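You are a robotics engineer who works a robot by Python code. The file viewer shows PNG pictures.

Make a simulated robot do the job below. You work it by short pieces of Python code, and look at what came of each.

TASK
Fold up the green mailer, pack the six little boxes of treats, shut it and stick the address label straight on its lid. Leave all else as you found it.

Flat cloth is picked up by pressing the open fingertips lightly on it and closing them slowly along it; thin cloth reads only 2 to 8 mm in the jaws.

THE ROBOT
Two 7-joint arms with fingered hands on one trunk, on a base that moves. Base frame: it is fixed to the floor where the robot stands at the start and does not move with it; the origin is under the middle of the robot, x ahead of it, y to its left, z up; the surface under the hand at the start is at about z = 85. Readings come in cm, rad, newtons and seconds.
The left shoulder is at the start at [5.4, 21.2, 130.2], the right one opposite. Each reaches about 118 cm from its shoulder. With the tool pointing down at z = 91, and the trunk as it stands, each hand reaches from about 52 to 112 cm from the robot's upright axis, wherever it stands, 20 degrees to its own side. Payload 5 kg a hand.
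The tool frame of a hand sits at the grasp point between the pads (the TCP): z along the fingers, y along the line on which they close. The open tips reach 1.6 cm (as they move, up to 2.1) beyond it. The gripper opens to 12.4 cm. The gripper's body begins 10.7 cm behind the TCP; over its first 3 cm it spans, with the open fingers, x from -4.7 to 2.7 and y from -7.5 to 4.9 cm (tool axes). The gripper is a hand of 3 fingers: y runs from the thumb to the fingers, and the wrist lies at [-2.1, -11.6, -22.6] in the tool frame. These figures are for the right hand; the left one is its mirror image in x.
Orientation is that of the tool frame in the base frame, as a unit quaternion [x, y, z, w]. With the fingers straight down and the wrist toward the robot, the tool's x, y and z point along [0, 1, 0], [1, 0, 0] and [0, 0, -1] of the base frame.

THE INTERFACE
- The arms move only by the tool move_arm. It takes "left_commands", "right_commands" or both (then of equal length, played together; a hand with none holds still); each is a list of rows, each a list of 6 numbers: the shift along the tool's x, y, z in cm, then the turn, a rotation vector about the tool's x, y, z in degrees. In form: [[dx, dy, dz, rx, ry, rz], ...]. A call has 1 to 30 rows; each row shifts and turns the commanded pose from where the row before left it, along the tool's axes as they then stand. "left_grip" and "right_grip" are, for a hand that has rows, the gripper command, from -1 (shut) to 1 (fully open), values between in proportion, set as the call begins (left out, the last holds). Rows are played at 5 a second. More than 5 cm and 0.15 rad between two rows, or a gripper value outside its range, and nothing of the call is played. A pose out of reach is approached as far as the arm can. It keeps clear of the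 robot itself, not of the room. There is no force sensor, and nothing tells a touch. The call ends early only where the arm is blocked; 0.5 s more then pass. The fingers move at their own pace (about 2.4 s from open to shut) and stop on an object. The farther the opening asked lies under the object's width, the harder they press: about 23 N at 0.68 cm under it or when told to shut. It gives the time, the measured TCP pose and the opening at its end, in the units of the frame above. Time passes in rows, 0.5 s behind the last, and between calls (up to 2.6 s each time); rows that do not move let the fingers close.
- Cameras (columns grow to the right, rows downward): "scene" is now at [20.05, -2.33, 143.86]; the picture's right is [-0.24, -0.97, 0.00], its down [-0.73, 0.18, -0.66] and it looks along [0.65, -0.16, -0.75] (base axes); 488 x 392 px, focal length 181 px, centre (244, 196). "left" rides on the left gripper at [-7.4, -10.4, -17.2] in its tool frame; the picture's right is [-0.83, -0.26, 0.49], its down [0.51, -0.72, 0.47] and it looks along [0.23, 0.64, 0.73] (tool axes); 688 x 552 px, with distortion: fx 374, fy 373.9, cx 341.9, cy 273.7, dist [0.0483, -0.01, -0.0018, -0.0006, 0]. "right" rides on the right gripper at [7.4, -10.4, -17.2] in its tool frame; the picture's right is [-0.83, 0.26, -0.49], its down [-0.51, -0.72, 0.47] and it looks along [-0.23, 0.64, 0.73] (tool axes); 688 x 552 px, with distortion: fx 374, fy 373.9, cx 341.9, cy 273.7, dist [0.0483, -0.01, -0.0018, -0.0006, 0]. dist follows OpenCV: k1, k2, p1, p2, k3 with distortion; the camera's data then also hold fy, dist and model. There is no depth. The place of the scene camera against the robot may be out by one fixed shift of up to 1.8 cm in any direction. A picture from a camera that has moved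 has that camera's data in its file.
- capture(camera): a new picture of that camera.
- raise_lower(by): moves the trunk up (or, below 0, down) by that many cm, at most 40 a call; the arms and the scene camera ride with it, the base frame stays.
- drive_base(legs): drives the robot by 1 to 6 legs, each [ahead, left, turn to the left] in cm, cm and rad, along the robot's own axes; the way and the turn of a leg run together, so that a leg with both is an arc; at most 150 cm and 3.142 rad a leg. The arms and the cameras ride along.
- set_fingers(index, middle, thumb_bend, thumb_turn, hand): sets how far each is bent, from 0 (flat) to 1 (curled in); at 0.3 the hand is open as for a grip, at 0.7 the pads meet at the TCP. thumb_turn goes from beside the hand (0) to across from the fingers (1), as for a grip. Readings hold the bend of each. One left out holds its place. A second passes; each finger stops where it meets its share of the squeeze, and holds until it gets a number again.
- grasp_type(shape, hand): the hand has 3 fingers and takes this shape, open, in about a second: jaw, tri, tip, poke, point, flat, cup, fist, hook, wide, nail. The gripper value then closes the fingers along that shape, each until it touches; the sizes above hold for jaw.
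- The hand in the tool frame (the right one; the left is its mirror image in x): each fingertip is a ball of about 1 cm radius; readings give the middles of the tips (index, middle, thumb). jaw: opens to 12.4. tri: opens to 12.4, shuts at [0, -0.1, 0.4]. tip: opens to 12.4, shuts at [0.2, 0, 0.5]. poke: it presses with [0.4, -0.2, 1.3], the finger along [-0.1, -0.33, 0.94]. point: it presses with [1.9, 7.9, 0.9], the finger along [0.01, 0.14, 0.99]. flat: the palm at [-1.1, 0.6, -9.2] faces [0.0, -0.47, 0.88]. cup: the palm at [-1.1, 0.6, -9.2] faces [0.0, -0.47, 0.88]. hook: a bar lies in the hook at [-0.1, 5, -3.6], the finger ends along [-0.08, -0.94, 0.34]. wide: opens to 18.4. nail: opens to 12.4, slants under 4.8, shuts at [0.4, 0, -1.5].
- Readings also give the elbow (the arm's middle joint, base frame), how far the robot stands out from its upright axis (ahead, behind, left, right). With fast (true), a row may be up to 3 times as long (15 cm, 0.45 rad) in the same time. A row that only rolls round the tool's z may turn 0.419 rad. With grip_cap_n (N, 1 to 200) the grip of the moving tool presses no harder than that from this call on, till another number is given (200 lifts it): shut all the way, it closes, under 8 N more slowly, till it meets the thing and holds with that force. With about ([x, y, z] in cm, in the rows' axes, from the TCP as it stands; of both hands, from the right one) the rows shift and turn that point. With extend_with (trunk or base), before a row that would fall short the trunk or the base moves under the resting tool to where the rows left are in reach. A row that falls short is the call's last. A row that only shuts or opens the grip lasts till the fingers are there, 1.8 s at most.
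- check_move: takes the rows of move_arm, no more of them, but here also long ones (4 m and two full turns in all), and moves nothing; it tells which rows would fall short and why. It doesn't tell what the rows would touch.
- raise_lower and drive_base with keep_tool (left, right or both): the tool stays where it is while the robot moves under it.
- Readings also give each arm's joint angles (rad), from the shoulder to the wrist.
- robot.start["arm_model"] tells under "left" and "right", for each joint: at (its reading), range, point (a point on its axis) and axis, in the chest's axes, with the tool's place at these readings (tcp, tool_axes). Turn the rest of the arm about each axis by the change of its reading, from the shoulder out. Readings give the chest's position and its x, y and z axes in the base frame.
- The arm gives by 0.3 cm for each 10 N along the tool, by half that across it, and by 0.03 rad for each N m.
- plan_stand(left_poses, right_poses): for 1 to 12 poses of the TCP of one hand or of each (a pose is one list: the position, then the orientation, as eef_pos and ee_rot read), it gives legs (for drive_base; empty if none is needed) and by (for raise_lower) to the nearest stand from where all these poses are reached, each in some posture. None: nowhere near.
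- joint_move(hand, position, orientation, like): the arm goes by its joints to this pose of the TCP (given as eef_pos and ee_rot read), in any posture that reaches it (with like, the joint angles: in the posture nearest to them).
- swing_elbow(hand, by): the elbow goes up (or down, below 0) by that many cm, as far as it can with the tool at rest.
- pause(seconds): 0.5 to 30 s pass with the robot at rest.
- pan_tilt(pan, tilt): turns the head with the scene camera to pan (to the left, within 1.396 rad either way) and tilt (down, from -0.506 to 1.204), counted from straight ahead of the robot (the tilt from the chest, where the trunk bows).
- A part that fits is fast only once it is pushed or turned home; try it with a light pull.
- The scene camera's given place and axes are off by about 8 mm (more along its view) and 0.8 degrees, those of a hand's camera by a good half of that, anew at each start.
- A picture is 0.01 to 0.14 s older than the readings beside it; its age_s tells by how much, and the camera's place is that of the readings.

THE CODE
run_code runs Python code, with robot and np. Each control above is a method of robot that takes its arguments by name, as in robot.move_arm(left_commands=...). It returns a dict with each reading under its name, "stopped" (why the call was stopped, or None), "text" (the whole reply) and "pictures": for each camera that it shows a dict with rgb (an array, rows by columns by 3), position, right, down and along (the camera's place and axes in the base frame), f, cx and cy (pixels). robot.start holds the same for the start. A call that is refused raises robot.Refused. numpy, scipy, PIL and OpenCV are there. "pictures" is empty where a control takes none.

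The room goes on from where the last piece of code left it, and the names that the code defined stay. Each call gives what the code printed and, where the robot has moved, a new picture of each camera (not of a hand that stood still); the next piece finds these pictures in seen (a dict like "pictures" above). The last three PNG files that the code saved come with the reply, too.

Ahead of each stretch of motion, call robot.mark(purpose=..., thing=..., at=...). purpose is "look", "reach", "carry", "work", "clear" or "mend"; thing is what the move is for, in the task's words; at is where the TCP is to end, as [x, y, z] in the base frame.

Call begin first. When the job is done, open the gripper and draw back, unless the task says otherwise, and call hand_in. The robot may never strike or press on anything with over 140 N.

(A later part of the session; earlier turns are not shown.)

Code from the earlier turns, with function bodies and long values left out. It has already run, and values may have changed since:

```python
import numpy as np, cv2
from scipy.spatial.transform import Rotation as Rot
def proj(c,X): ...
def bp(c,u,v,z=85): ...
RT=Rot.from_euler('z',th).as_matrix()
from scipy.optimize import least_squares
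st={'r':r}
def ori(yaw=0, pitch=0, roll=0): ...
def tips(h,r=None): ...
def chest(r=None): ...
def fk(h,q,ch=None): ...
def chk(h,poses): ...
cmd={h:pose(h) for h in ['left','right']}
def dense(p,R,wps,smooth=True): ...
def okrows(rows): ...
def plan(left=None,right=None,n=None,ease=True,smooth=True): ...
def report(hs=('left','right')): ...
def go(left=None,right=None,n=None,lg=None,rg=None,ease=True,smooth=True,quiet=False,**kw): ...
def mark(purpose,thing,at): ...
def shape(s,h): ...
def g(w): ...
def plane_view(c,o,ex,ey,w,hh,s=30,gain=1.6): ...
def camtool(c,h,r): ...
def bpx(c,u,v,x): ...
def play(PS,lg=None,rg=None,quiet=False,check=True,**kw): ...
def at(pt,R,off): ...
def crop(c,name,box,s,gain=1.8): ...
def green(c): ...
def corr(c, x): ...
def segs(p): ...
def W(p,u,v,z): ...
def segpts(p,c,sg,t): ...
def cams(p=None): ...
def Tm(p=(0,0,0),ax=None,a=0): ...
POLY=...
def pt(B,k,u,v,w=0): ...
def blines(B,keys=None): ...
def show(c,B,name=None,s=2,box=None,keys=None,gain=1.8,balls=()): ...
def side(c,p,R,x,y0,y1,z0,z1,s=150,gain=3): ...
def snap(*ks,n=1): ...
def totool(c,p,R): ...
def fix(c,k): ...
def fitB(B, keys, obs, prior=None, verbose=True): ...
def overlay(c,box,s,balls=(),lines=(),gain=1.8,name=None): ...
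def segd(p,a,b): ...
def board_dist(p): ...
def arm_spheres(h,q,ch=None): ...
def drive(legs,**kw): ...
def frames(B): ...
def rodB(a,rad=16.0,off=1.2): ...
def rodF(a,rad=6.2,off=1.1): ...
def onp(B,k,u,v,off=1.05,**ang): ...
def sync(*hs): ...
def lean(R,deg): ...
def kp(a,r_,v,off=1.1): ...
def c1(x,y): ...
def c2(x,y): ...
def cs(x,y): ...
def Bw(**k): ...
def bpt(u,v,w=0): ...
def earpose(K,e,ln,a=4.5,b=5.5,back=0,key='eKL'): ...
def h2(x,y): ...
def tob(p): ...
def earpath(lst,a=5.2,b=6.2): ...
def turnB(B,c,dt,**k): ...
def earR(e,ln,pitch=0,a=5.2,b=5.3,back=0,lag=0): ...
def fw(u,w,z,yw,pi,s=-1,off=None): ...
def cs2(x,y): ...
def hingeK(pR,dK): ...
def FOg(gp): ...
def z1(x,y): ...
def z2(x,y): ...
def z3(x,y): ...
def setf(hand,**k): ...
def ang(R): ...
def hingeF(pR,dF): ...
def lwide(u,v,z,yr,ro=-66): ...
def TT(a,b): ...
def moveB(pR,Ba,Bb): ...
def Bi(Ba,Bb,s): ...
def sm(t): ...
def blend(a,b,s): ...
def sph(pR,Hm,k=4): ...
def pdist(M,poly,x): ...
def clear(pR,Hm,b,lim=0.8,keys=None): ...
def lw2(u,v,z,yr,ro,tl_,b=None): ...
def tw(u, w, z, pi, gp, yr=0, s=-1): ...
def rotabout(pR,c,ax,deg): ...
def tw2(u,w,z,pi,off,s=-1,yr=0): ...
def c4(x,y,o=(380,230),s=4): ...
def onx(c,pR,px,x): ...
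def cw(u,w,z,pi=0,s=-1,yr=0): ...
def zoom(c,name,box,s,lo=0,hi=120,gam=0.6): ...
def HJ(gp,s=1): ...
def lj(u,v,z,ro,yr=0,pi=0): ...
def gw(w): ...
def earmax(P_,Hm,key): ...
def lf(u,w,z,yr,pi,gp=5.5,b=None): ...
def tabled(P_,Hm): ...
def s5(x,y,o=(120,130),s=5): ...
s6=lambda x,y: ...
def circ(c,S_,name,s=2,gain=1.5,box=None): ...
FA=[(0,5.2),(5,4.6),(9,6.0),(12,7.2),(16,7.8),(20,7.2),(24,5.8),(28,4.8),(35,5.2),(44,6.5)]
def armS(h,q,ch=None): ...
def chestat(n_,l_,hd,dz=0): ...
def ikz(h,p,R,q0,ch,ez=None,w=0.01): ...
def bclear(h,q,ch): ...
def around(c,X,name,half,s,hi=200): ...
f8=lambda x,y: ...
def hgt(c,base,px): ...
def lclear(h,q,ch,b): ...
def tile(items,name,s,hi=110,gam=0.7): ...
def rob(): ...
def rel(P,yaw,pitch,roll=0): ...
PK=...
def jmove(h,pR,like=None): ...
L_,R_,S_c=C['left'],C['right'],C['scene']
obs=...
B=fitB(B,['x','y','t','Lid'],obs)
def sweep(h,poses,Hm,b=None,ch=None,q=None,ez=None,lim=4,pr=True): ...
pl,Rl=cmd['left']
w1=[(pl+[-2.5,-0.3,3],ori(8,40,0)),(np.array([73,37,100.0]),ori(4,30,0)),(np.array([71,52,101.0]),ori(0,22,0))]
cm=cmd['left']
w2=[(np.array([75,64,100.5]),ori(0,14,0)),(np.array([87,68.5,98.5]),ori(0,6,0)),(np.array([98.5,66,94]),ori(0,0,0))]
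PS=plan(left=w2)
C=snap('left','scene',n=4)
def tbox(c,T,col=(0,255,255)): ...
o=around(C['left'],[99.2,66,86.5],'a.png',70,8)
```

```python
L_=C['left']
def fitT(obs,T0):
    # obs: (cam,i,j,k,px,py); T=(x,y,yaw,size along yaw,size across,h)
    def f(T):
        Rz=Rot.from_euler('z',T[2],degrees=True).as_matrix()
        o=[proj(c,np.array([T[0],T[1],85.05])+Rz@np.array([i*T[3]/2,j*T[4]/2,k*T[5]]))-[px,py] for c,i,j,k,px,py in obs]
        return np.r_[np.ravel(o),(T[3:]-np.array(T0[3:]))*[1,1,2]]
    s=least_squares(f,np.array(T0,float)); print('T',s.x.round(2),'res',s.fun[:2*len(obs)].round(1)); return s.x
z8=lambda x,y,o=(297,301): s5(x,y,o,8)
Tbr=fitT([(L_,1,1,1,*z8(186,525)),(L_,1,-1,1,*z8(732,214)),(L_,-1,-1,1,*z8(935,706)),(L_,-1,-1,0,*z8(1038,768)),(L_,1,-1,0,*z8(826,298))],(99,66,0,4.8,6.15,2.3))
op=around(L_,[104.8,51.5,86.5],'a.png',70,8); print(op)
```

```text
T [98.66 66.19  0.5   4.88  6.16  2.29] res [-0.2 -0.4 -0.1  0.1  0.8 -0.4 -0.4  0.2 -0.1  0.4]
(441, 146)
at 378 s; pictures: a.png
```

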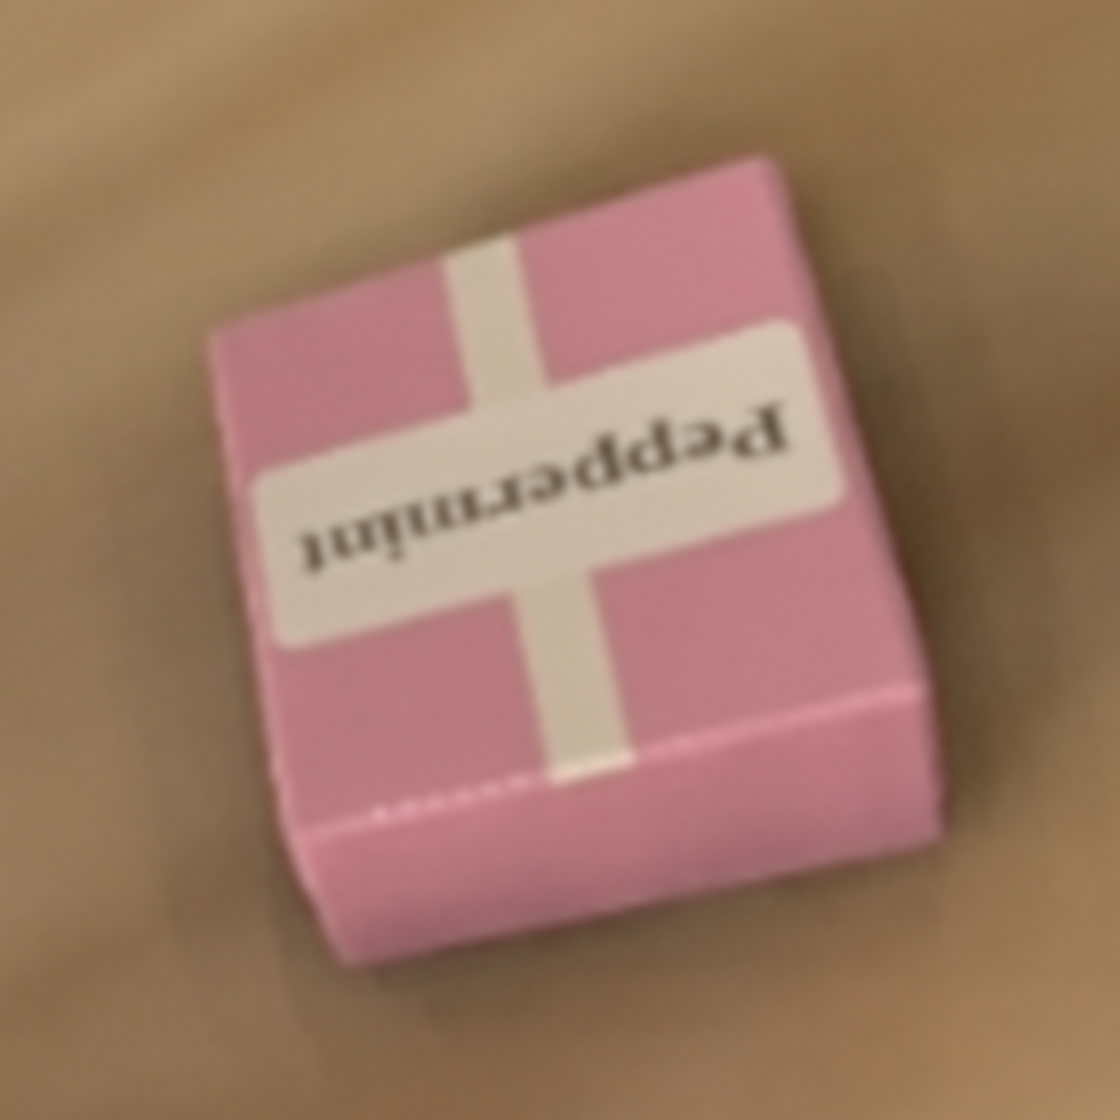

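```python
zp=lambda x,y: s5(x,y,op,8)
Tpk=fitT([(L_,1,1,1,*zp(206,332)),(L_,1,-1,1,*zp(772,152)),(L_,-1,-1,1,*zp(930,685)),(L_,-1,1,1,*zp(296,836)),(L_,-1,-1,0,*zp(946,838)),(L_,-1,1,0,*zp(346,968))],(104.8,51.5,-20,6.15,4.85,2.3))
def gpose(T,dyaw=0,z=86.85,roll=0):
    R=ori(T[2]+dyaw,0,roll); return at([T[0],T[1],z],R,(0.3,0,0))
gb=gpose(Tbr)
go(left=[(gb[0]+[0,0,2.5],gb[1]),gb],n=3,quiet=True)
go(left=[gb],n=1,lg=-1,grip_cap_n=8)
C=snap('left',n=2); zoom(C['left'],'a.png',(200,200,480,480),3,hi=180)
```

```text
T [105.07  51.54 -20.81   6.11   4.96   2.38] res [ 0.5 -0.  -0.4  0.  -0.1  0.  -0.7  0.2  0.5 -0.1  0.3 -0.1]
rows 1
left p [98.46 65.88 86.97] dev [-0.2  -0.    0.12] rot [ 0.25 -0.04 -0.15] gap 4.36 jaw elbow [ 46.23  85.49 106.8 ] 
   tips [[101.47, 65.14, 86.46], [101.43, 67.5, 86.44], [94.86, 65.89, 86.58]] tool [[-0.77, 3.01, 0.51], [1.59, 2.98, 0.54], [0.03, -3.6, 0.39]] 
   q [1.203, 0.717, -0.836, 1.435, 0.696, -1.108, 0.543]
at 381 s; pictures: scene, left, a.png
```

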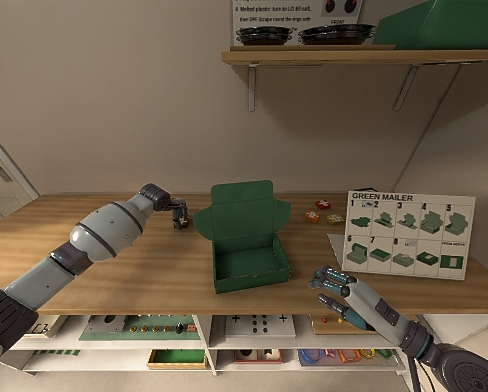

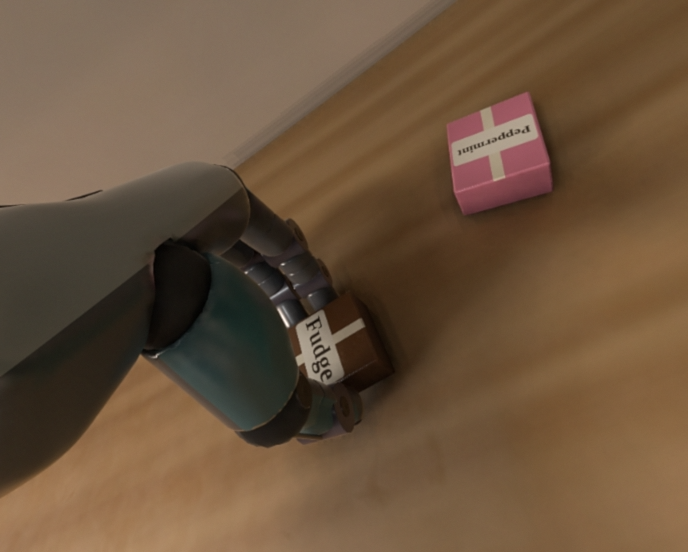

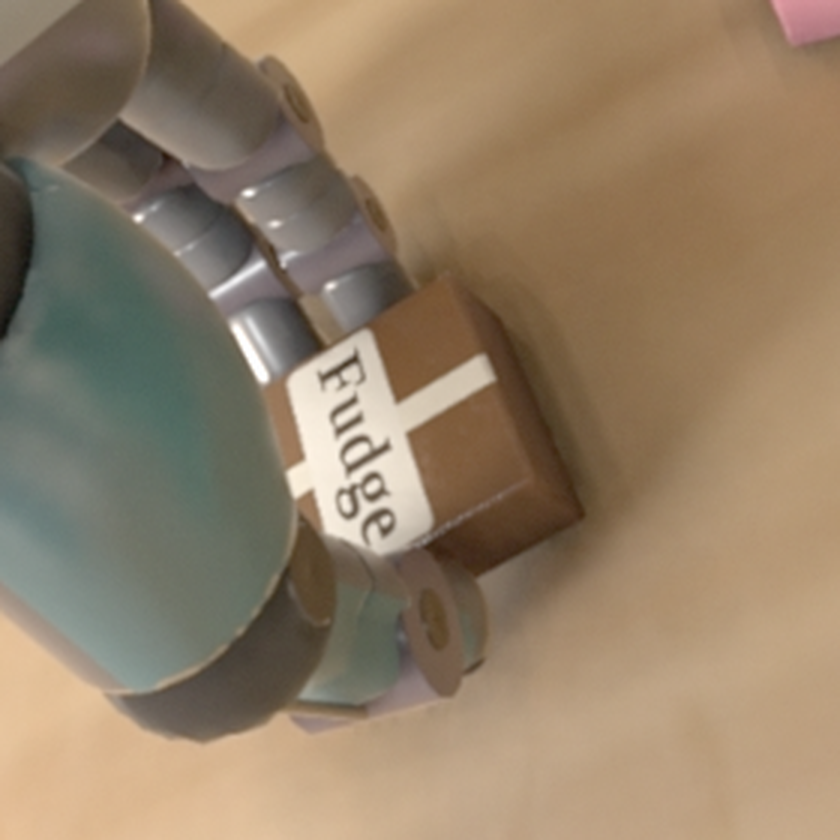

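```python
def ppose(u,v,z,off=(0.3,0,0),dyaw=0,pitch=0):
    R=ori(B['t']+dyaw,pitch,0); P_=bpt(u,v,0); return at([P_[0],P_[1],z],R,off)
pb=ppose(-0.5,5.9,87.1,(0.3,-0.3,0))
w=[(gb[0]+[-0.7,0.2,4.5],gb[1]),(np.array([88,67.5,96.5]),ori(2,5,0)),(np.array([76,62,98.5]),ori(5,10,0)),(np.array([71.5,50,99.0]),ori(9,10,0)),(pb[0]+[-0.3,0.5,10.3],ori(B['t'],4,0)),(pb[0]+[0,0,5],pb[1]),pb]
PS=plan(left=w); sweep('left',PS['left'],HJ(4.9,-1),lim=3)
```

```text
0 [98.4 66.  89.4] [ 0.5 -0.   0. ] e0.0 el [ 46.  86. 108.] q5 -1.14 arm 6.1 fL 16 bd 59.3 hand ('table:i0.00', 2.89)
1 [97.8 66.1 91.7] [0.6 0.2 0. ] e0.0 el [ 46.  87. 108.] q5 -1.18 arm 6.2 fL 16 bd 59.4 hand None
2 [95.8 66.5 93.5] [1.  1.6 0. ] e0.0 el [ 45.  88. 109.] q5 -1.19 arm 5.8 fL 16 bd 59.8 hand None
3 [92.3 67.1 95.2] [1.4 3.1 0. ] e0.0 el [ 42.  91. 109.] q5 -1.21 arm 6.3 fL 16 bd 60.6 hand None
4 [88.5 67.5 96.4] [1.9 4.8 0. ] e0.0 el [ 39.  93. 110.] q5 -1.22 arm 8.1 fL 16 bd 61.3 hand None
5 [84.7 67.  97.2] [2.8 6.3 0. ] e0.0 el [ 36.  95. 111.] q5 -1.23 arm 10.4 fL 16 bd 61.3 hand None
6 [80.6 65.3 97.9] [3.7 7.8 0. ] e0.0 el [ 34.  96. 111.] q5 -1.27 arm 9.4 fL 15 bd 60.4 hand None
7 [77.  63.  98.4] [4.6 9.4 0. ] e0.0 el [ 33.  96. 111.] q5 -1.33 arm 8.4 fL 15 bd 59.0 hand None
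8 [74.7 60.2 98.7] [ 5.8 10.   0. ] e0.0 el [ 33.  96. 110.] q5 -1.41 arm 7.8 fL 15 bd 57.0 hand None
9 [72.8 56.3 98.9] [ 7.1 10.   0. ] e0.0 el [ 36.  93. 107.] q5 -1.54 arm 7.4 fL 15 bd 53.8 hand None
10 [71.6 51.9 99. ] [ 8.4 10.   0. ] e0.0 el [ 39.  90. 105.] q5 -1.67 arm 7.9 fL 15 bd 50.1 hand None
11 [71.6 47.7 98.9] [ 9.3  8.8 -0. ] e0.0 el [ 42.  86. 103.] q5 -1.78 arm 8.1 fL 15 bd 46.2 hand None
12 [72.3 42.9 98.5] [10.   6.7 -0. ] e0.0 el [ 45.  81. 101.] q5 -1.86 arm 7.8 Lid 15 bd 41.6 hand None
13 [73.  39.6 97.7] [10.6  4.7 -0. ] e0.0 el [ 47.  78. 101.] q5 -1.89 arm 7.2 Lid 15 bd 38.2 hand None
14 [73.4 38.9 95.9] [10.8  2.4  0. ] e0.0 el [ 47.  77. 100.] q5 -1.88 arm 6.2 Lid 15 bd 36.7 hand ('Lid:i2.00', 2.73)
15 [73.5 38.7 92.2] [10.8  0.1  0. ] e0.0 el [46. 77. 99.] q5 -1.82 arm 5.0 Lid 15 bd 35.3 hand ('Lid:i2.00', 1.82)
16 [73.5 38.7 89.4] [10.8 -0.   0. ] e0.0 el [45. 77. 98.] q5 -1.78 arm 4.6 Lid 15 bd 34.4 hand ('K:i2.00', 1.38)
17 [73.5 38.7 87.1] [10.8 -0.   0. ] e0.0 el [44. 77. 97.] q5 -1.73 arm 4.0 SL 15 bd 33.8 hand ('table:i0.00', 0.55)
at 381 s; pictures: none, as the robot has not moved
```

```python
mark('carry','brown box of treats into the mailer',pb[0])
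w[4]=(pb[0]+[-0.2,0.5,10.3],ori(B['t'],9,0)); w[5]=(pb[0]+[0,0,5],ori(B['t'],3,0))
go(left=w)
C=snap('left','scene',n=3); show(C['left'],B,'l.png',2,gain=2.5)
```

```text
rows 18
left p [73.29 38.66 87.32] dev [-0.21 -0.01  0.22] rot [ 0.2  -0.12  0.08] gap 4.27 jaw elbow [43.94 76.99 97.02] 
   tips [[76.39, 38.47, 86.82], [75.92, 40.79, 86.79], [69.75, 38.01, 86.92]] tool [[-0.77, 3.01, 0.51], [1.59, 2.98, 0.54], [0.03, -3.6, 0.39]] 
   q [1.016, 0.524, -1.012, 2.1, 0.23, -1.744, 1.23]
at 385 s; pictures: scene, left, l.png
```

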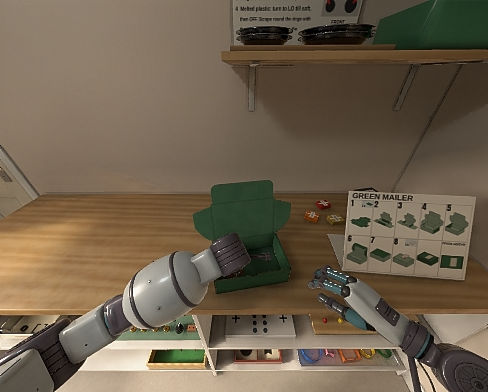

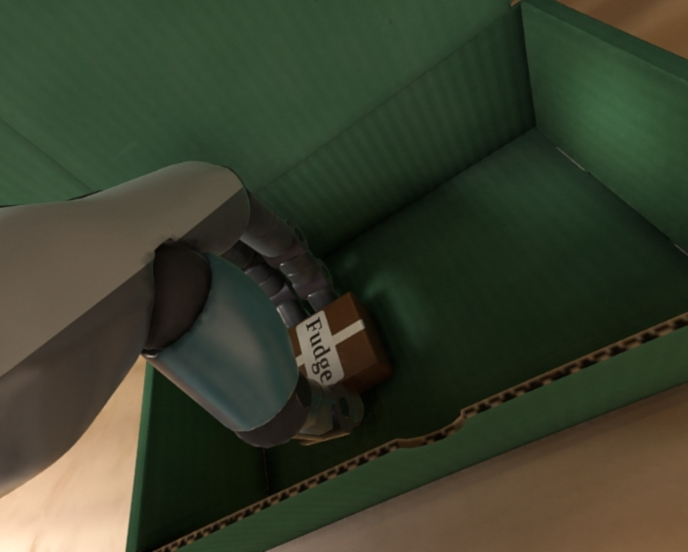

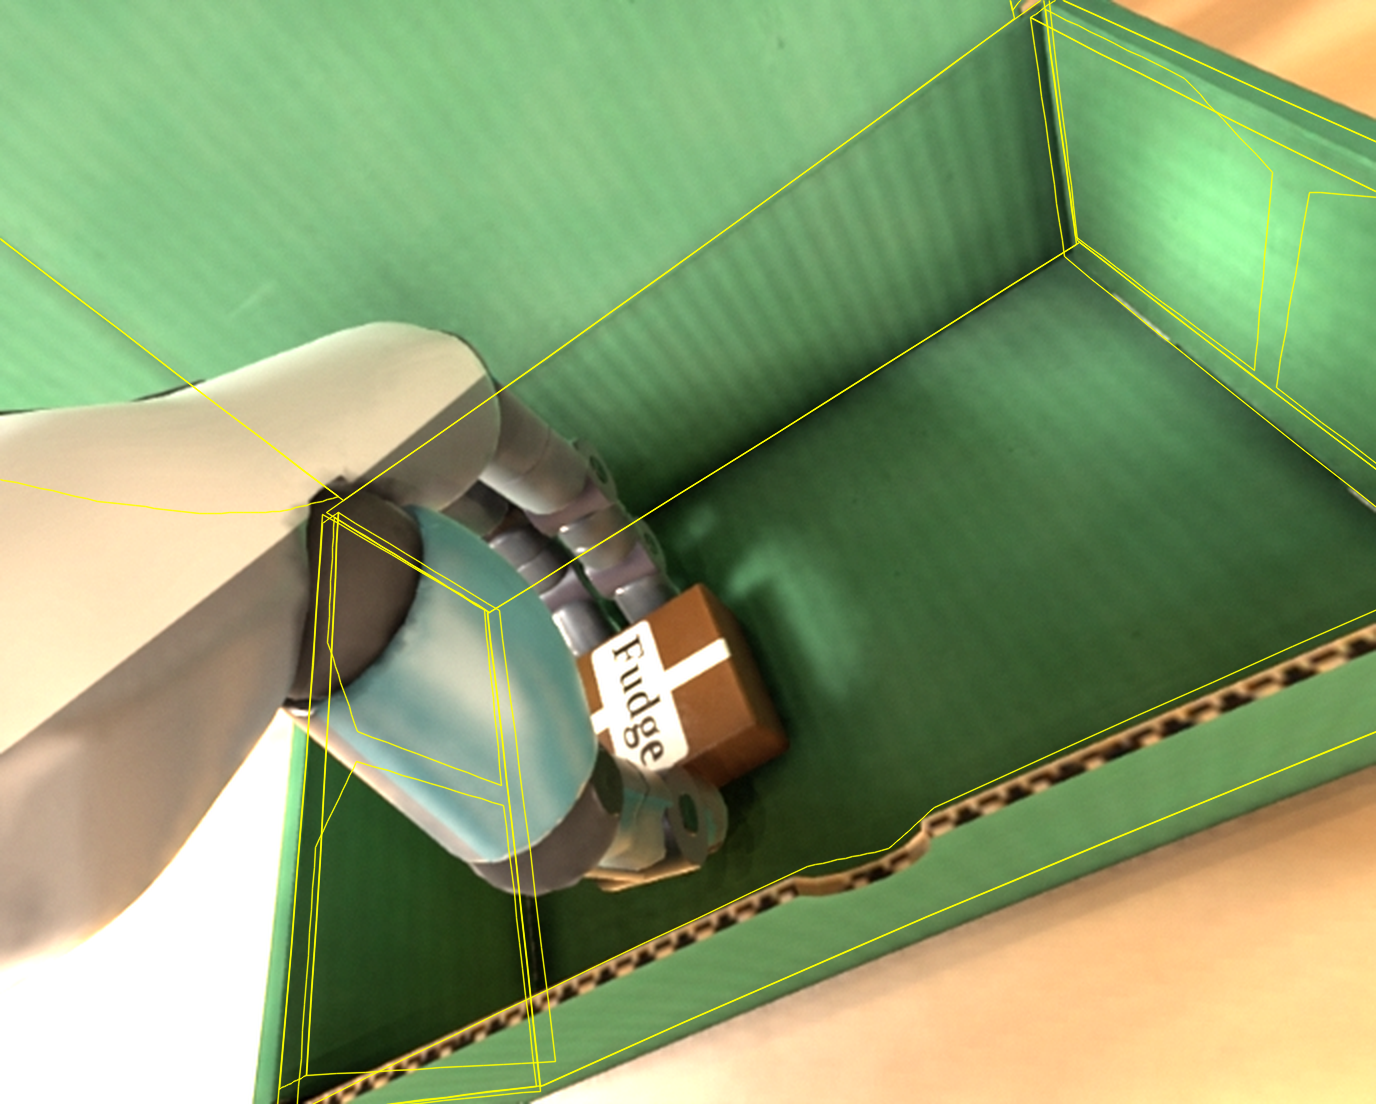

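```python
mark('clear','brown box of treats',pb[0]+[0,0,10])
go(left=[pb],n=1,lg=g(6.6),quiet=True); print(st['r']['left_fingertips'])
gp=gpose(Tpk)
w1=[(pb[0]+[0,0,5],ori(B['t'],3,0)),(pb[0]+[-0.6,0.8,10.3],ori(B['t'],9,0)),(np.array([71,50,99.0]),ori(6,10,0)),(np.array([76,63,99]),ori(0,9,0)),(np.array([86,67,98.5]),ori(-6,6,0))]
sweep('left',plan(left=w1)['left'],HJ(6.6,-1),lim=3)
cm=cmd['left']; cmd['left']=w1[-1]
w2=[(np.array([98,62,96.5]),ori(-14,3,0)),(gp[0]+[-0.3,0.5,6],gp[1]),(gp[0]+[0,0,2.5],gp[1]),gp]
PS=plan(left=w2); cmd['left']=cm
sweep('left',PS['left'],HJ(9,-1),q=[1.3,1,-1,1.8,0.8,-1,0.8],ez=118,lim=3)
```

```text
[[-0.86, 4.19, 0.55], [1.63, 4.27, 0.52], [0.0, -4.28, 0.42]]
0 [73.5 38.7 89.5] [10.8  1.5  0. ] e0.0 el [45. 77. 98.] q5 -1.77 arm 4.9 Lid 15 bd 34.5 hand ('K:i2.00', 1.03)
1 [73.5 38.7 92.5] [10.8  3.5  0. ] e0.0 el [46. 77. 99.] q5 -1.82 arm 5.8 Lid 15 bd 35.4 hand ('Lid:i2.00', 1.72)
2 [73.1 39.1 96.4] [10.8  7.3  0. ] e0.0 el [ 47.  77. 100.] q5 -1.87 arm 7.5 Lid 15 bd 37.3 hand None
3 [72.5 40.6 98. ] [ 9.8  9.2 -0. ] e0.0 el [ 46.  79. 101.] q5 -1.86 arm 8.4 Lid 15 bd 39.6 hand None
4 [71.6 44.8 98.7] [ 8.   9.6 -0. ] e0.0 el [ 43.  84. 102.] q5 -1.80 arm 8.7 fL 15 bd 44.1 hand None
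5 [71.  49.6 99. ] [ 6.2 10.  -0. ] e0.0 el [ 40.  89. 104.] q5 -1.69 arm 8.7 fL 15 bd 49.0 hand None
6 [71.5 54.  99. ] [4.3 9.7 0. ] e0.0 el [ 36.  93. 107.] q5 -1.56 arm 8.0 fL 15 bd 52.9 hand ('fL:i2.00', 2.74)
7 [73.  58.4 99. ] [2.5 9.4 0. ] e0.0 el [ 34.  96. 110.] q5 -1.42 arm 8.0 fL 15 bd 56.7 hand None
8 [75.  61.9 99. ] [0.8 9.1 0. ] e0.0 el [ 32.  97. 112.] q5 -1.30 arm 8.8 fL 15 bd 59.7 hand None
9 [77.2 64.  99. ] [-1.1  8.5  0. ] e0.0 el [ 32.  98. 113.] q5 -1.23 arm 9.4 fL 15 bd 61.4 hand None
10 [80.1 65.5 98.8] [-3.   7.5  0. ] e0.0 el [ 33.  97. 113.] q5 -1.18 arm 10.0 fL 15 bd 62.5 hand None
11 [83.2 66.5 98.7] [-4.6  6.7  0. ] e0.0 el [ 35.  96. 113.] q5 -1.16 arm 10.8 fL 15 bd 63.1 hand None
12 [86.  67.  98.5] [-6.  6.  0.] e0.0 el [ 37.  95. 112.] q5 -1.14 arm 11.8 fL 15 bd 63.3 hand None
0 [88.8 66.4 98.2] [-7.6  5.4  0. ] e0.0 el [ 39.  96. 118.] q5 -1.02 arm 10.3 fL 16 bd 62.6 hand None
1 [92.1 65.4 97.8] [-9.6  4.7  0.1] e0.0 el [ 42.  94. 118.] q5 -1.00 arm 8.6 fL 16 bd 61.5 hand None
2 [95.5 63.7 97.2] [-11.9   3.8   0. ] e0.0 el [ 46.  92. 118.] q5 -0.97 arm 7.4 fL 16 bd 60.1 hand None
3 [98.5 61.6 96.4] [-14.4   2.8   0. ] e0.0 el [ 49.  89. 118.] q5 -0.96 arm 7.0 fL 16 bd 58.3 hand None
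4 [101.3  57.9  95.5] [-16.6   1.8   0. ] e0.0 el [ 52.  86. 118.] q5 -0.95 arm 6.5 T 16 bd 54.9 hand None
5 [103.6  53.8  94.4] [-18.9   0.9   0. ] e0.0 el [ 55.  82. 118.] q5 -0.93 arm 5.9 T 16 bd 51.3 hand None
6 [104.7  51.7  92.8] [-20.8  -0.    0. ] e0.0 el [ 56.  80. 118.] q5 -0.91 arm 6.6 T 16 bd 49.6 hand None
7 [105.   51.3  89.4] [-20.8  -0.    0. ] e0.0 el [ 57.  79. 118.] q5 -0.83 arm 5.7 fL 3 bd 49.2 hand ('table:i0.00', 2.92)
8 [105.   51.3  86.8] [-20.8  -0.    0. ] e0.0 el [ 57.  79. 118.] q5 -0.77 arm 4.6 fL 3 bd 49.3 hand ('table:i0.00', 0.35)
at 387 s; pictures: scene, left
```

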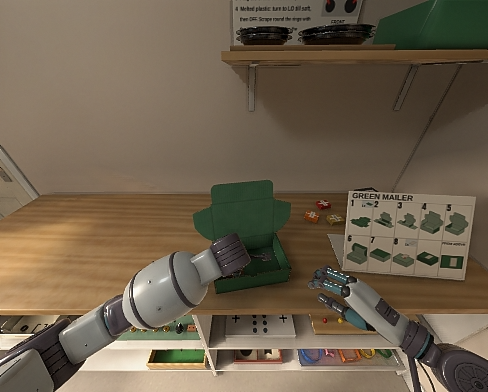

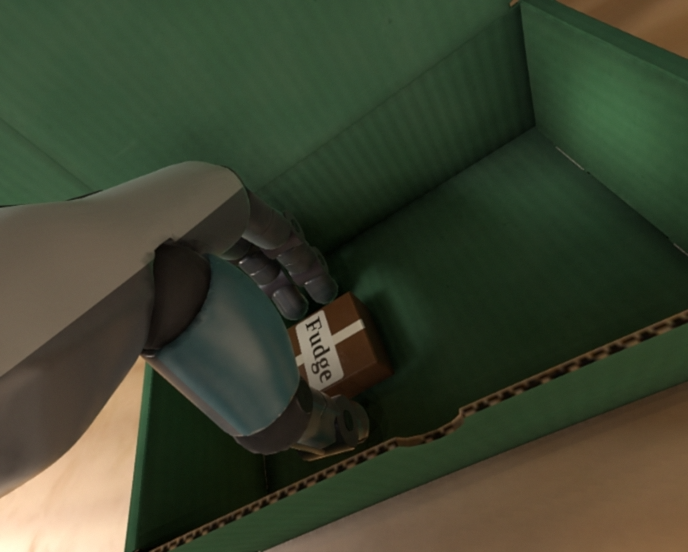

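```python
mark('reach','pink box of treats',gp[0])
go(left=w1)
el=(RT.T@np.array(st['r']['left_elbow']))[2]
st['r']=robot.swing_elbow(hand='left',by=float(127-el)); report(['left'])
go(left=w2[:2],lg=g(9.0))
C=snap('left',n=3); op=around(C['left'],[105,51.5,86.5],'a.png',70,8); print(op)
sweep('left',w2[1:],HJ(9,-1),lim=3)
```

```text
rows 13
left p [85.57 66.99 98.91] dev [-0.43 -0.01  0.41] rot [0.06 0.21 0.15] gap 6.59 jaw elbow [ 36.37  95.03 112.25] 
   tips [[89.68, 65.75, 98.87], [90.01, 68.17, 98.82], [81.38, 67.42, 98.06]] tool [[-0.81, 4.19, 0.46], [1.63, 4.27, 0.52], [0.0, -4.28, 0.42]] 
   q [1.103, 1.023, -0.733, 1.934, 0.801, -1.161, 0.628]
left p [85.56 66.84 98.76] dev [-0.44 -0.16  0.26] rot [0.15 0.14 0.16] gap 6.59 jaw elbow [ 38.21  98.02 126.18] 
   tips [[89.68, 65.61, 98.73], [90.01, 68.03, 98.68], [81.37, 67.27, 97.91]] tool [[-0.81, 4.19, 0.46], [1.63, 4.27, 0.52], [0.0, -4.28, 0.42]] 
   q [1.754, 1.159, -1.58, 1.93, 0.871, -0.894, 0.906]
rows 6
left p [104.38  51.8   93.24] dev [-0.28  0.04  0.39] rot [ 0.08  0.08 -0.  ] gap 9.18 jaw elbow [ 57.11  80.67 123.23] 
   tips [[109.21, 49.1, 92.75], [110.09, 51.31, 92.73], [99.16, 53.74, 92.95]] tool [[-0.81, 5.47, 0.48], [1.57, 5.51, 0.5], [-0.04, -5.57, 0.3]] 
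   q [1.765, 0.613, -1.602, 1.244, 1.253, -0.791, 0.377]
(297, 298)
0 [104.7  51.8  92.8] [-20.8  -0.    0. ] e0.0 el [ 57.  80. 123.] q5 -0.79 arm 6.6 T 16 bd 49.7 hand None
1 [105.   51.3  89.4] [-20.8  -0.    0. ] e0.0 el [ 58.  79. 121.] q5 -0.74 arm 6.3 fL 3 bd 49.2 hand ('table:i0.00', 2.85)
2 [105.   51.3  86.8] [-20.8  -0.    0. ] e0.0 el [ 58.  79. 120.] q5 -0.71 arm 4.9 fL 3 bd 49.3 hand ('table:i0.00', 0.35)
at 394 s; pictures: scene, left, a.png
```

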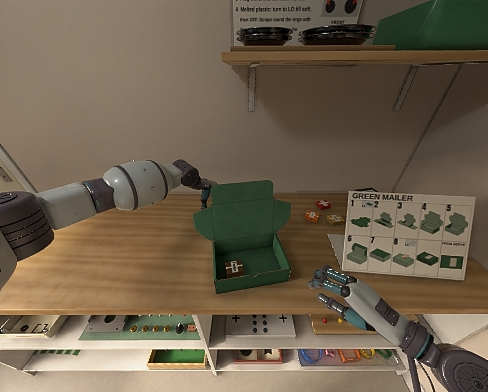

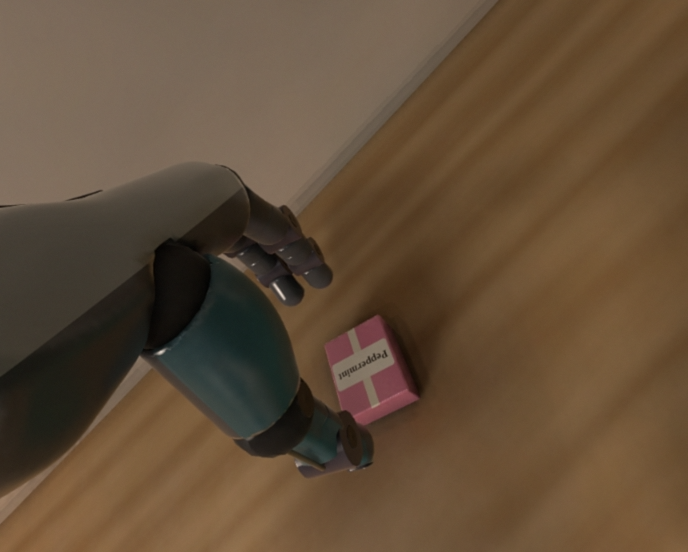

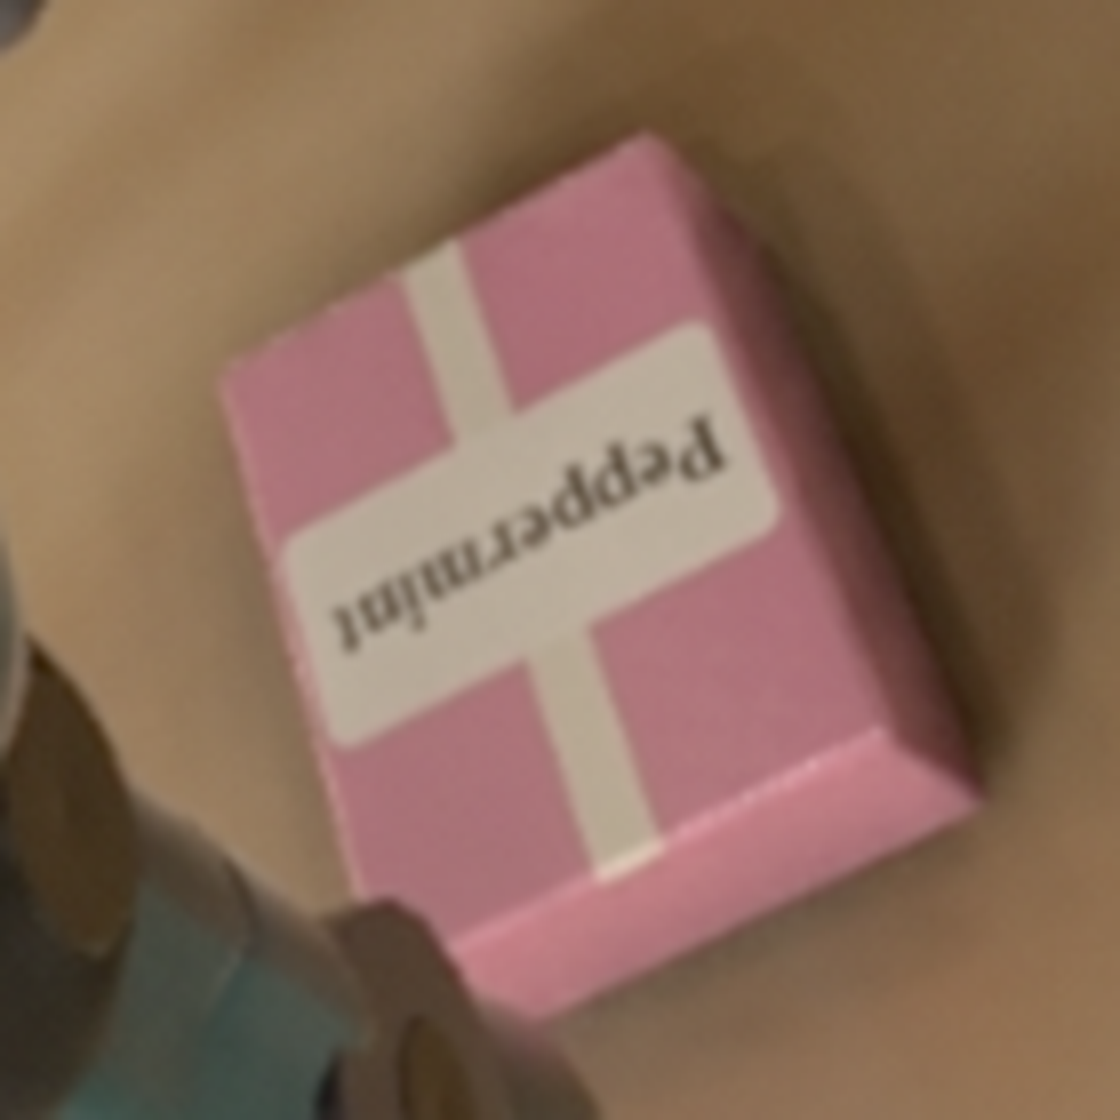

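```python
L_=C['left']
Tpk=fitT([(L_,1,1,1,*zp(216,378)),(L_,1,-1,1,*zp(652,130)),(L_,-1,-1,1,*zp(882,728)),(L_,-1,-1,0,*zp(984,800))],(104.8,51.5,-20,6.15,4.88,2.3))
gp=gpose(Tpk,z=86.7); gp=(gp[0]+[0.25,0,0],gp[1])
go(left=[(gp[0]+[0,0,2.5],gp[1]),gp],n=3,quiet=True)
go(left=[gp],n=1,lg=-1,grip_cap_n=8)
C=snap('left',n=2); zoom(C['left'],'a.png',(200,200,480,480),3,hi=180)
```

```text
T [105.07  51.48 -21.46   6.02   4.99   2.42] res [-0.3 -0.5 -0.1  0.6  0.3  0.1  0.1 -0.2]
rows 1
left p [104.92  51.07  87.09] dev [-0.29 -0.13  0.39] rot [-0.08 -0.08  0.14] gap 5.87 jaw elbow [ 57.43  78.88 120.2 ] 
   tips [[107.9, 49.0, 86.63], [108.85, 51.2, 86.68], [100.66, 52.78, 86.69]] tool [[-0.84, 3.52, 0.47], [1.55, 3.61, 0.42], [0.05, -4.59, 0.39]] 
   q [1.698, 0.565, -1.614, 1.161, 1.239, -0.712, 0.347]
at 397 s; pictures: scene, left, a.png
```

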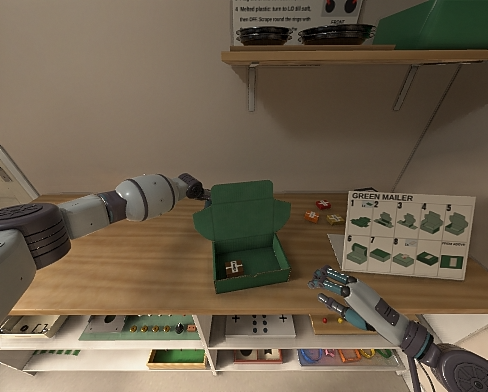

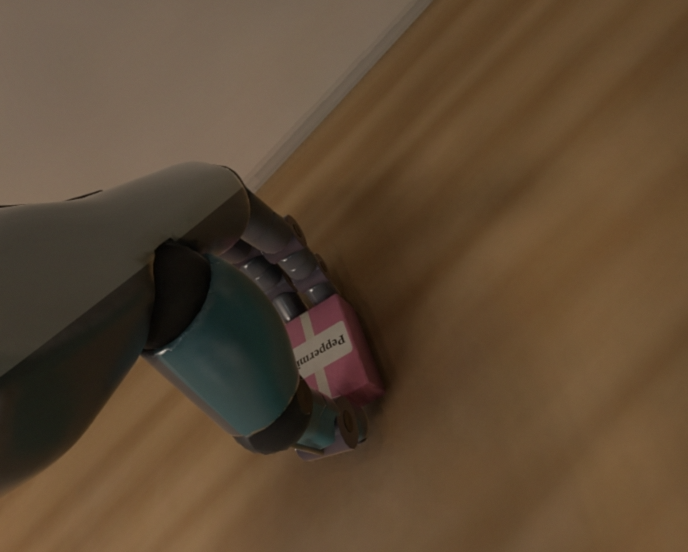

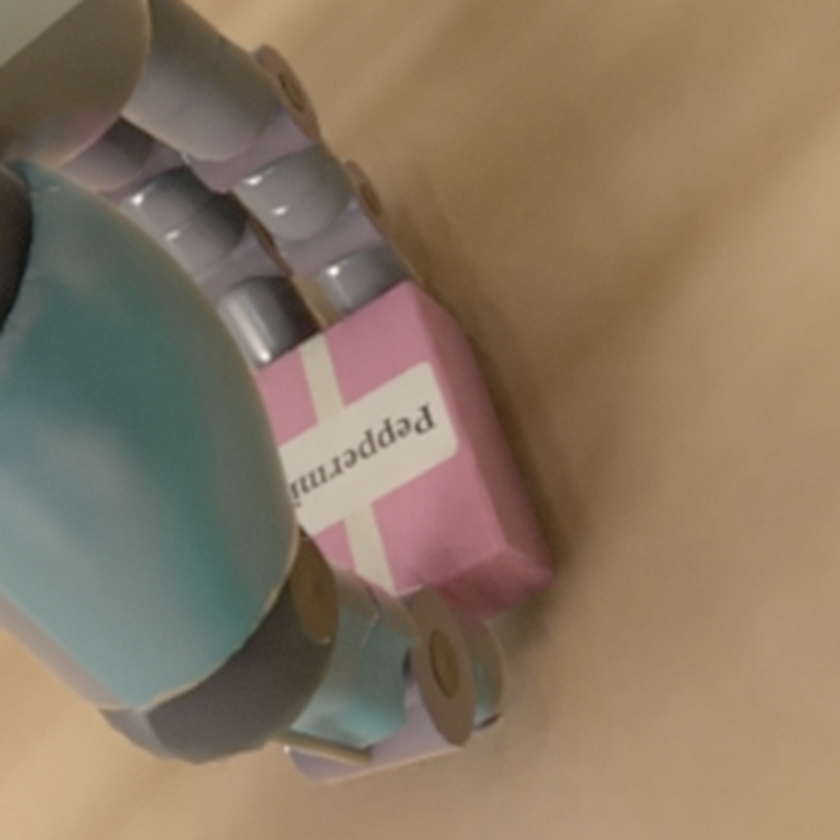

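```python
pp=ppose(-0.9,-0.2,87.2,(0.35,-0.5,0))
w=[(gp[0]+[-0.2,0.4,5],gp[1]),(np.array([98,62,96.5]),ori(-14,3,0)),(np.array([87,66.5,97.5]),ori(-5,6,0)),(np.array([76,62,98.5]),ori(2,9,0)),(np.array([71.5,49,99.0]),ori(8,10,0)),(pp[0]+[-0.5,1.0,10.3],ori(B['t'],8,0)),(pp[0]+[0,0,5],ori(B['t'],2,0)),pp]
PS=plan(left=w); 
def sw(h,poses,Hm,**k):
    import io,contextlib
    f=io.StringIO()
    with contextlib.redirect_stdout(f): q=sweep(h,poses,Hm,**k)
    Ls=f.getvalue().strip().split('\n'); print('\n'.join(Ls[::2]+([Ls[-1]] if len(Ls)%2==0 else []))); return q
sw('left',PS['left'],HJ(6.1,-1),lim=3)
mark('carry','pink box of treats into the mailer',pp[0])
play(PS)
C=snap('left','scene',n=3); show(C['left'],B,'l.png',1.5,gain=2.5)
```

```text
0 [105.2  51.3  89.4] [-21.5  -0.    0. ] e0.0 el [ 58.  79. 121.] q5 -0.74 arm 6.4 fL 3 bd 49.4 hand ('table:i0.00', 2.83)
2 [104.4  52.9  93.2] [-19.8   0.7   0. ] e0.0 el [ 57.  81. 123.] q5 -0.78 arm 6.4 T 16 bd 50.6 hand None
4 [100.6  59.1  95.8] [-16.1   2.2   0. ] e0.0 el [ 52.  88. 125.] q5 -0.80 arm 7.0 fL 16 bd 56.1 hand None
6 [94.9 64.  96.9] [-11.1   4.    0.1] e0.0 el [ 46.  93. 125.] q5 -0.82 arm 7.2 fL 16 bd 60.2 hand None
8 [86.9 66.5 97.5] [-5.  6.  0.] e0.0 el [ 39.  98. 126.] q5 -0.89 arm 10.4 fL 16 bd 62.3 hand None
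10 [78.3 63.8 98.3] [0.  8.2 0. ] e0.0 el [ 36.  99. 126.] q5 -1.05 arm 8.6 fL 15 bd 60.5 hand None
12 [73.6 57.9 98.8] [4.3 9.4 0. ] e0.0 el [ 38.  98. 124.] q5 -1.27 arm 7.3 fL 15 bd 55.7 hand None
14 [71.5 49.2 99. ] [ 7.9 10.   0. ] e0.0 el [ 46.  92. 122.] q5 -1.54 arm 8.3 fL 15 bd 48.0 hand None
16 [72.5 40.1 98.7] [ 9.4  9.  -0. ] e0.0 el [ 54.  84. 119.] q5 -1.70 arm 8.6 Lid 15 bd 39.5 hand None
18 [73.9 33.9 97.7] [10.6  8.1 -0. ] e0.0 el [ 58.  78. 118.] q5 -1.76 arm 8.1 Lid 15 bd 33.3 hand None
20 [74.5 32.6 92.2] [10.8  2.   0. ] e0.0 el [ 57.  76. 115.] q5 -1.67 arm 5.6 Lid 15 bd 29.8 hand ('F:t1.00', 1.68)
22 [74.5 32.6 87.2] [10.8 -0.   0. ] e0.0 el [ 57.  76. 113.] q5 -1.61 arm 4.4 Lid 15 bd 28.1 hand ('table:i0.00', 0.65)
rows 23
left p [74.26 32.63 87.37] dev [-0.19  0.04  0.17] rot [ 0.   -0.    0.16] gap 5.56 jaw elbow [ 57.03  76.   114.4 ] 
   tips [[77.85, 32.39, 86.86], [77.33, 34.82, 86.84], [70.08, 31.7, 86.95]] tool [[-0.92, 3.48, 0.51], [1.57, 3.43, 0.53], [-0.12, -4.28, 0.42]] 
   q [1.566, 0.508, -1.623, 2.021, 0.536, -1.607, 1.724]
at 402 s; pictures: scene, left, l.png
```

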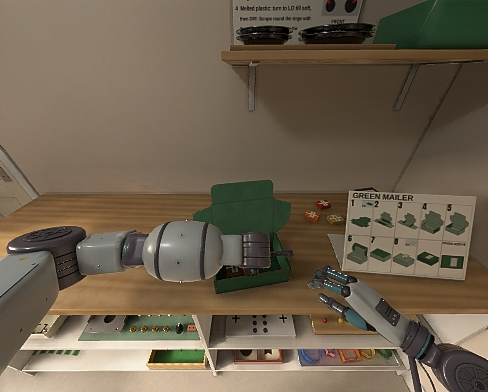

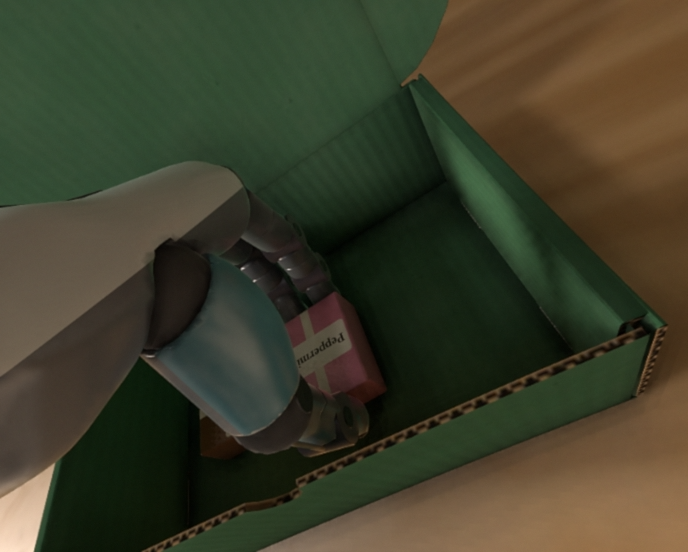

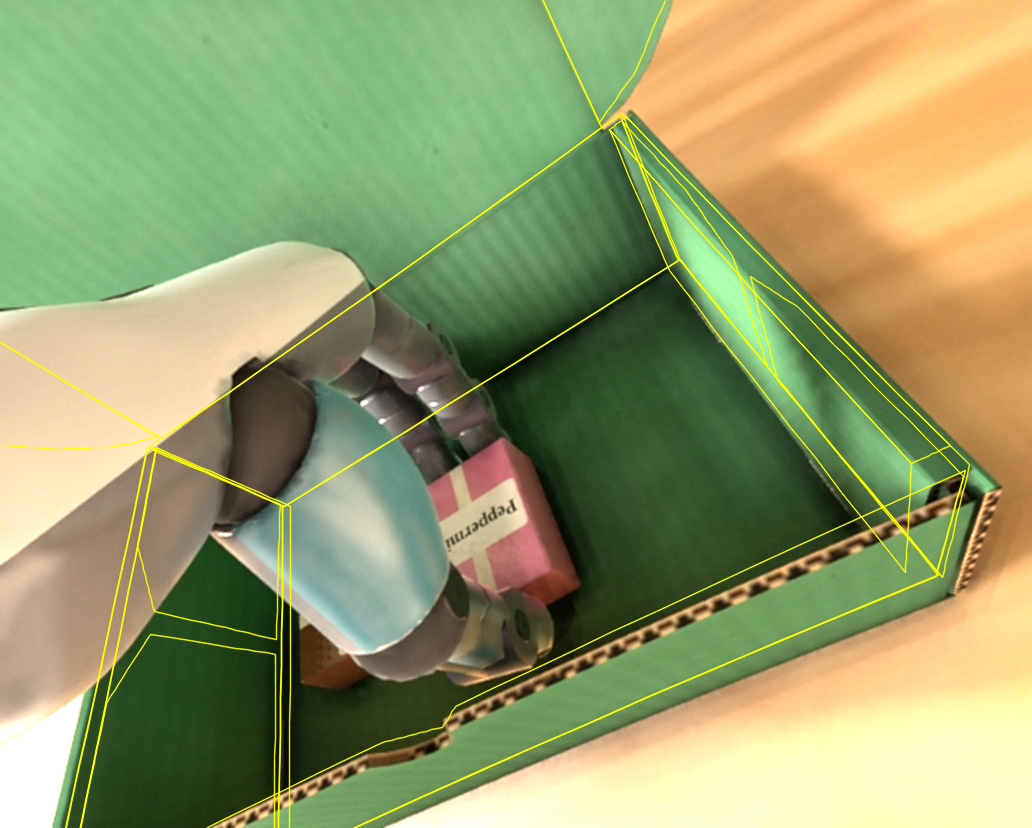

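```python
mark('clear','pink box of treats',pp[0])
go(left=[pp],n=1,lg=g(7.8),quiet=True); print(st['r']['left_fingertips'])
mark('carry','green mailer further onto the table',pp[0]+[14.5,0,0])
r=drive([[14.5,0,0]])
C=snap('left','right','scene',n=3)
B.update(x=B['x']+13.6,y=B['y']+0.3,t=6)
show(C['left'],B,'l.png',2,gain=2.5); show(C['scene'],B,'s.png',2.5)
```

```text
[[-0.95, 4.86, 0.61], [1.67, 4.94, 0.52], [0.0, -5.04, 0.4]]
robot [26.09 34.62  0.  ] 0.5258577051014711 stopped None
left p [88.85 32.7  87.33] dev [0.11 0.12 0.13] rot [-0.06 -0.1   0.22] gap 7.82 jaw elbow [ 71.73  76.44 113.86] 
   tips [[93.81, 32.69, 86.73], [93.39, 35.27, 86.82], [83.91, 31.74, 86.92]] tool [[-0.95, 4.86, 0.61], [1.67, 4.94, 0.52], [0.0, -5.04, 0.4]] 
   q [1.564, 0.508, -1.623, 2.023, 0.534, -1.606, 1.726]
right p [72.45 15.13 98.86] dev [ 0.2   0.1  -0.14] rot [ 0.04 -0.04  0.22] gap 3.22 fingers elbow [ 15.22 -22.18 102.54] 
   tips [[73.39, 17.15, 100.32], [74.89, 15.22, 100.41], [71.79, 14.21, 97.0]] tool [[0.91, 2.42, 0.62], [-1.53, 2.41, 0.47], [-0.27, -2.13, 0.35]] 
   q [-0.293, 0.822, 0.192, 2.45, 1.679, -0.246, -0.915]
at 409 s; pictures: scene, right, left, l.png, s.png
```

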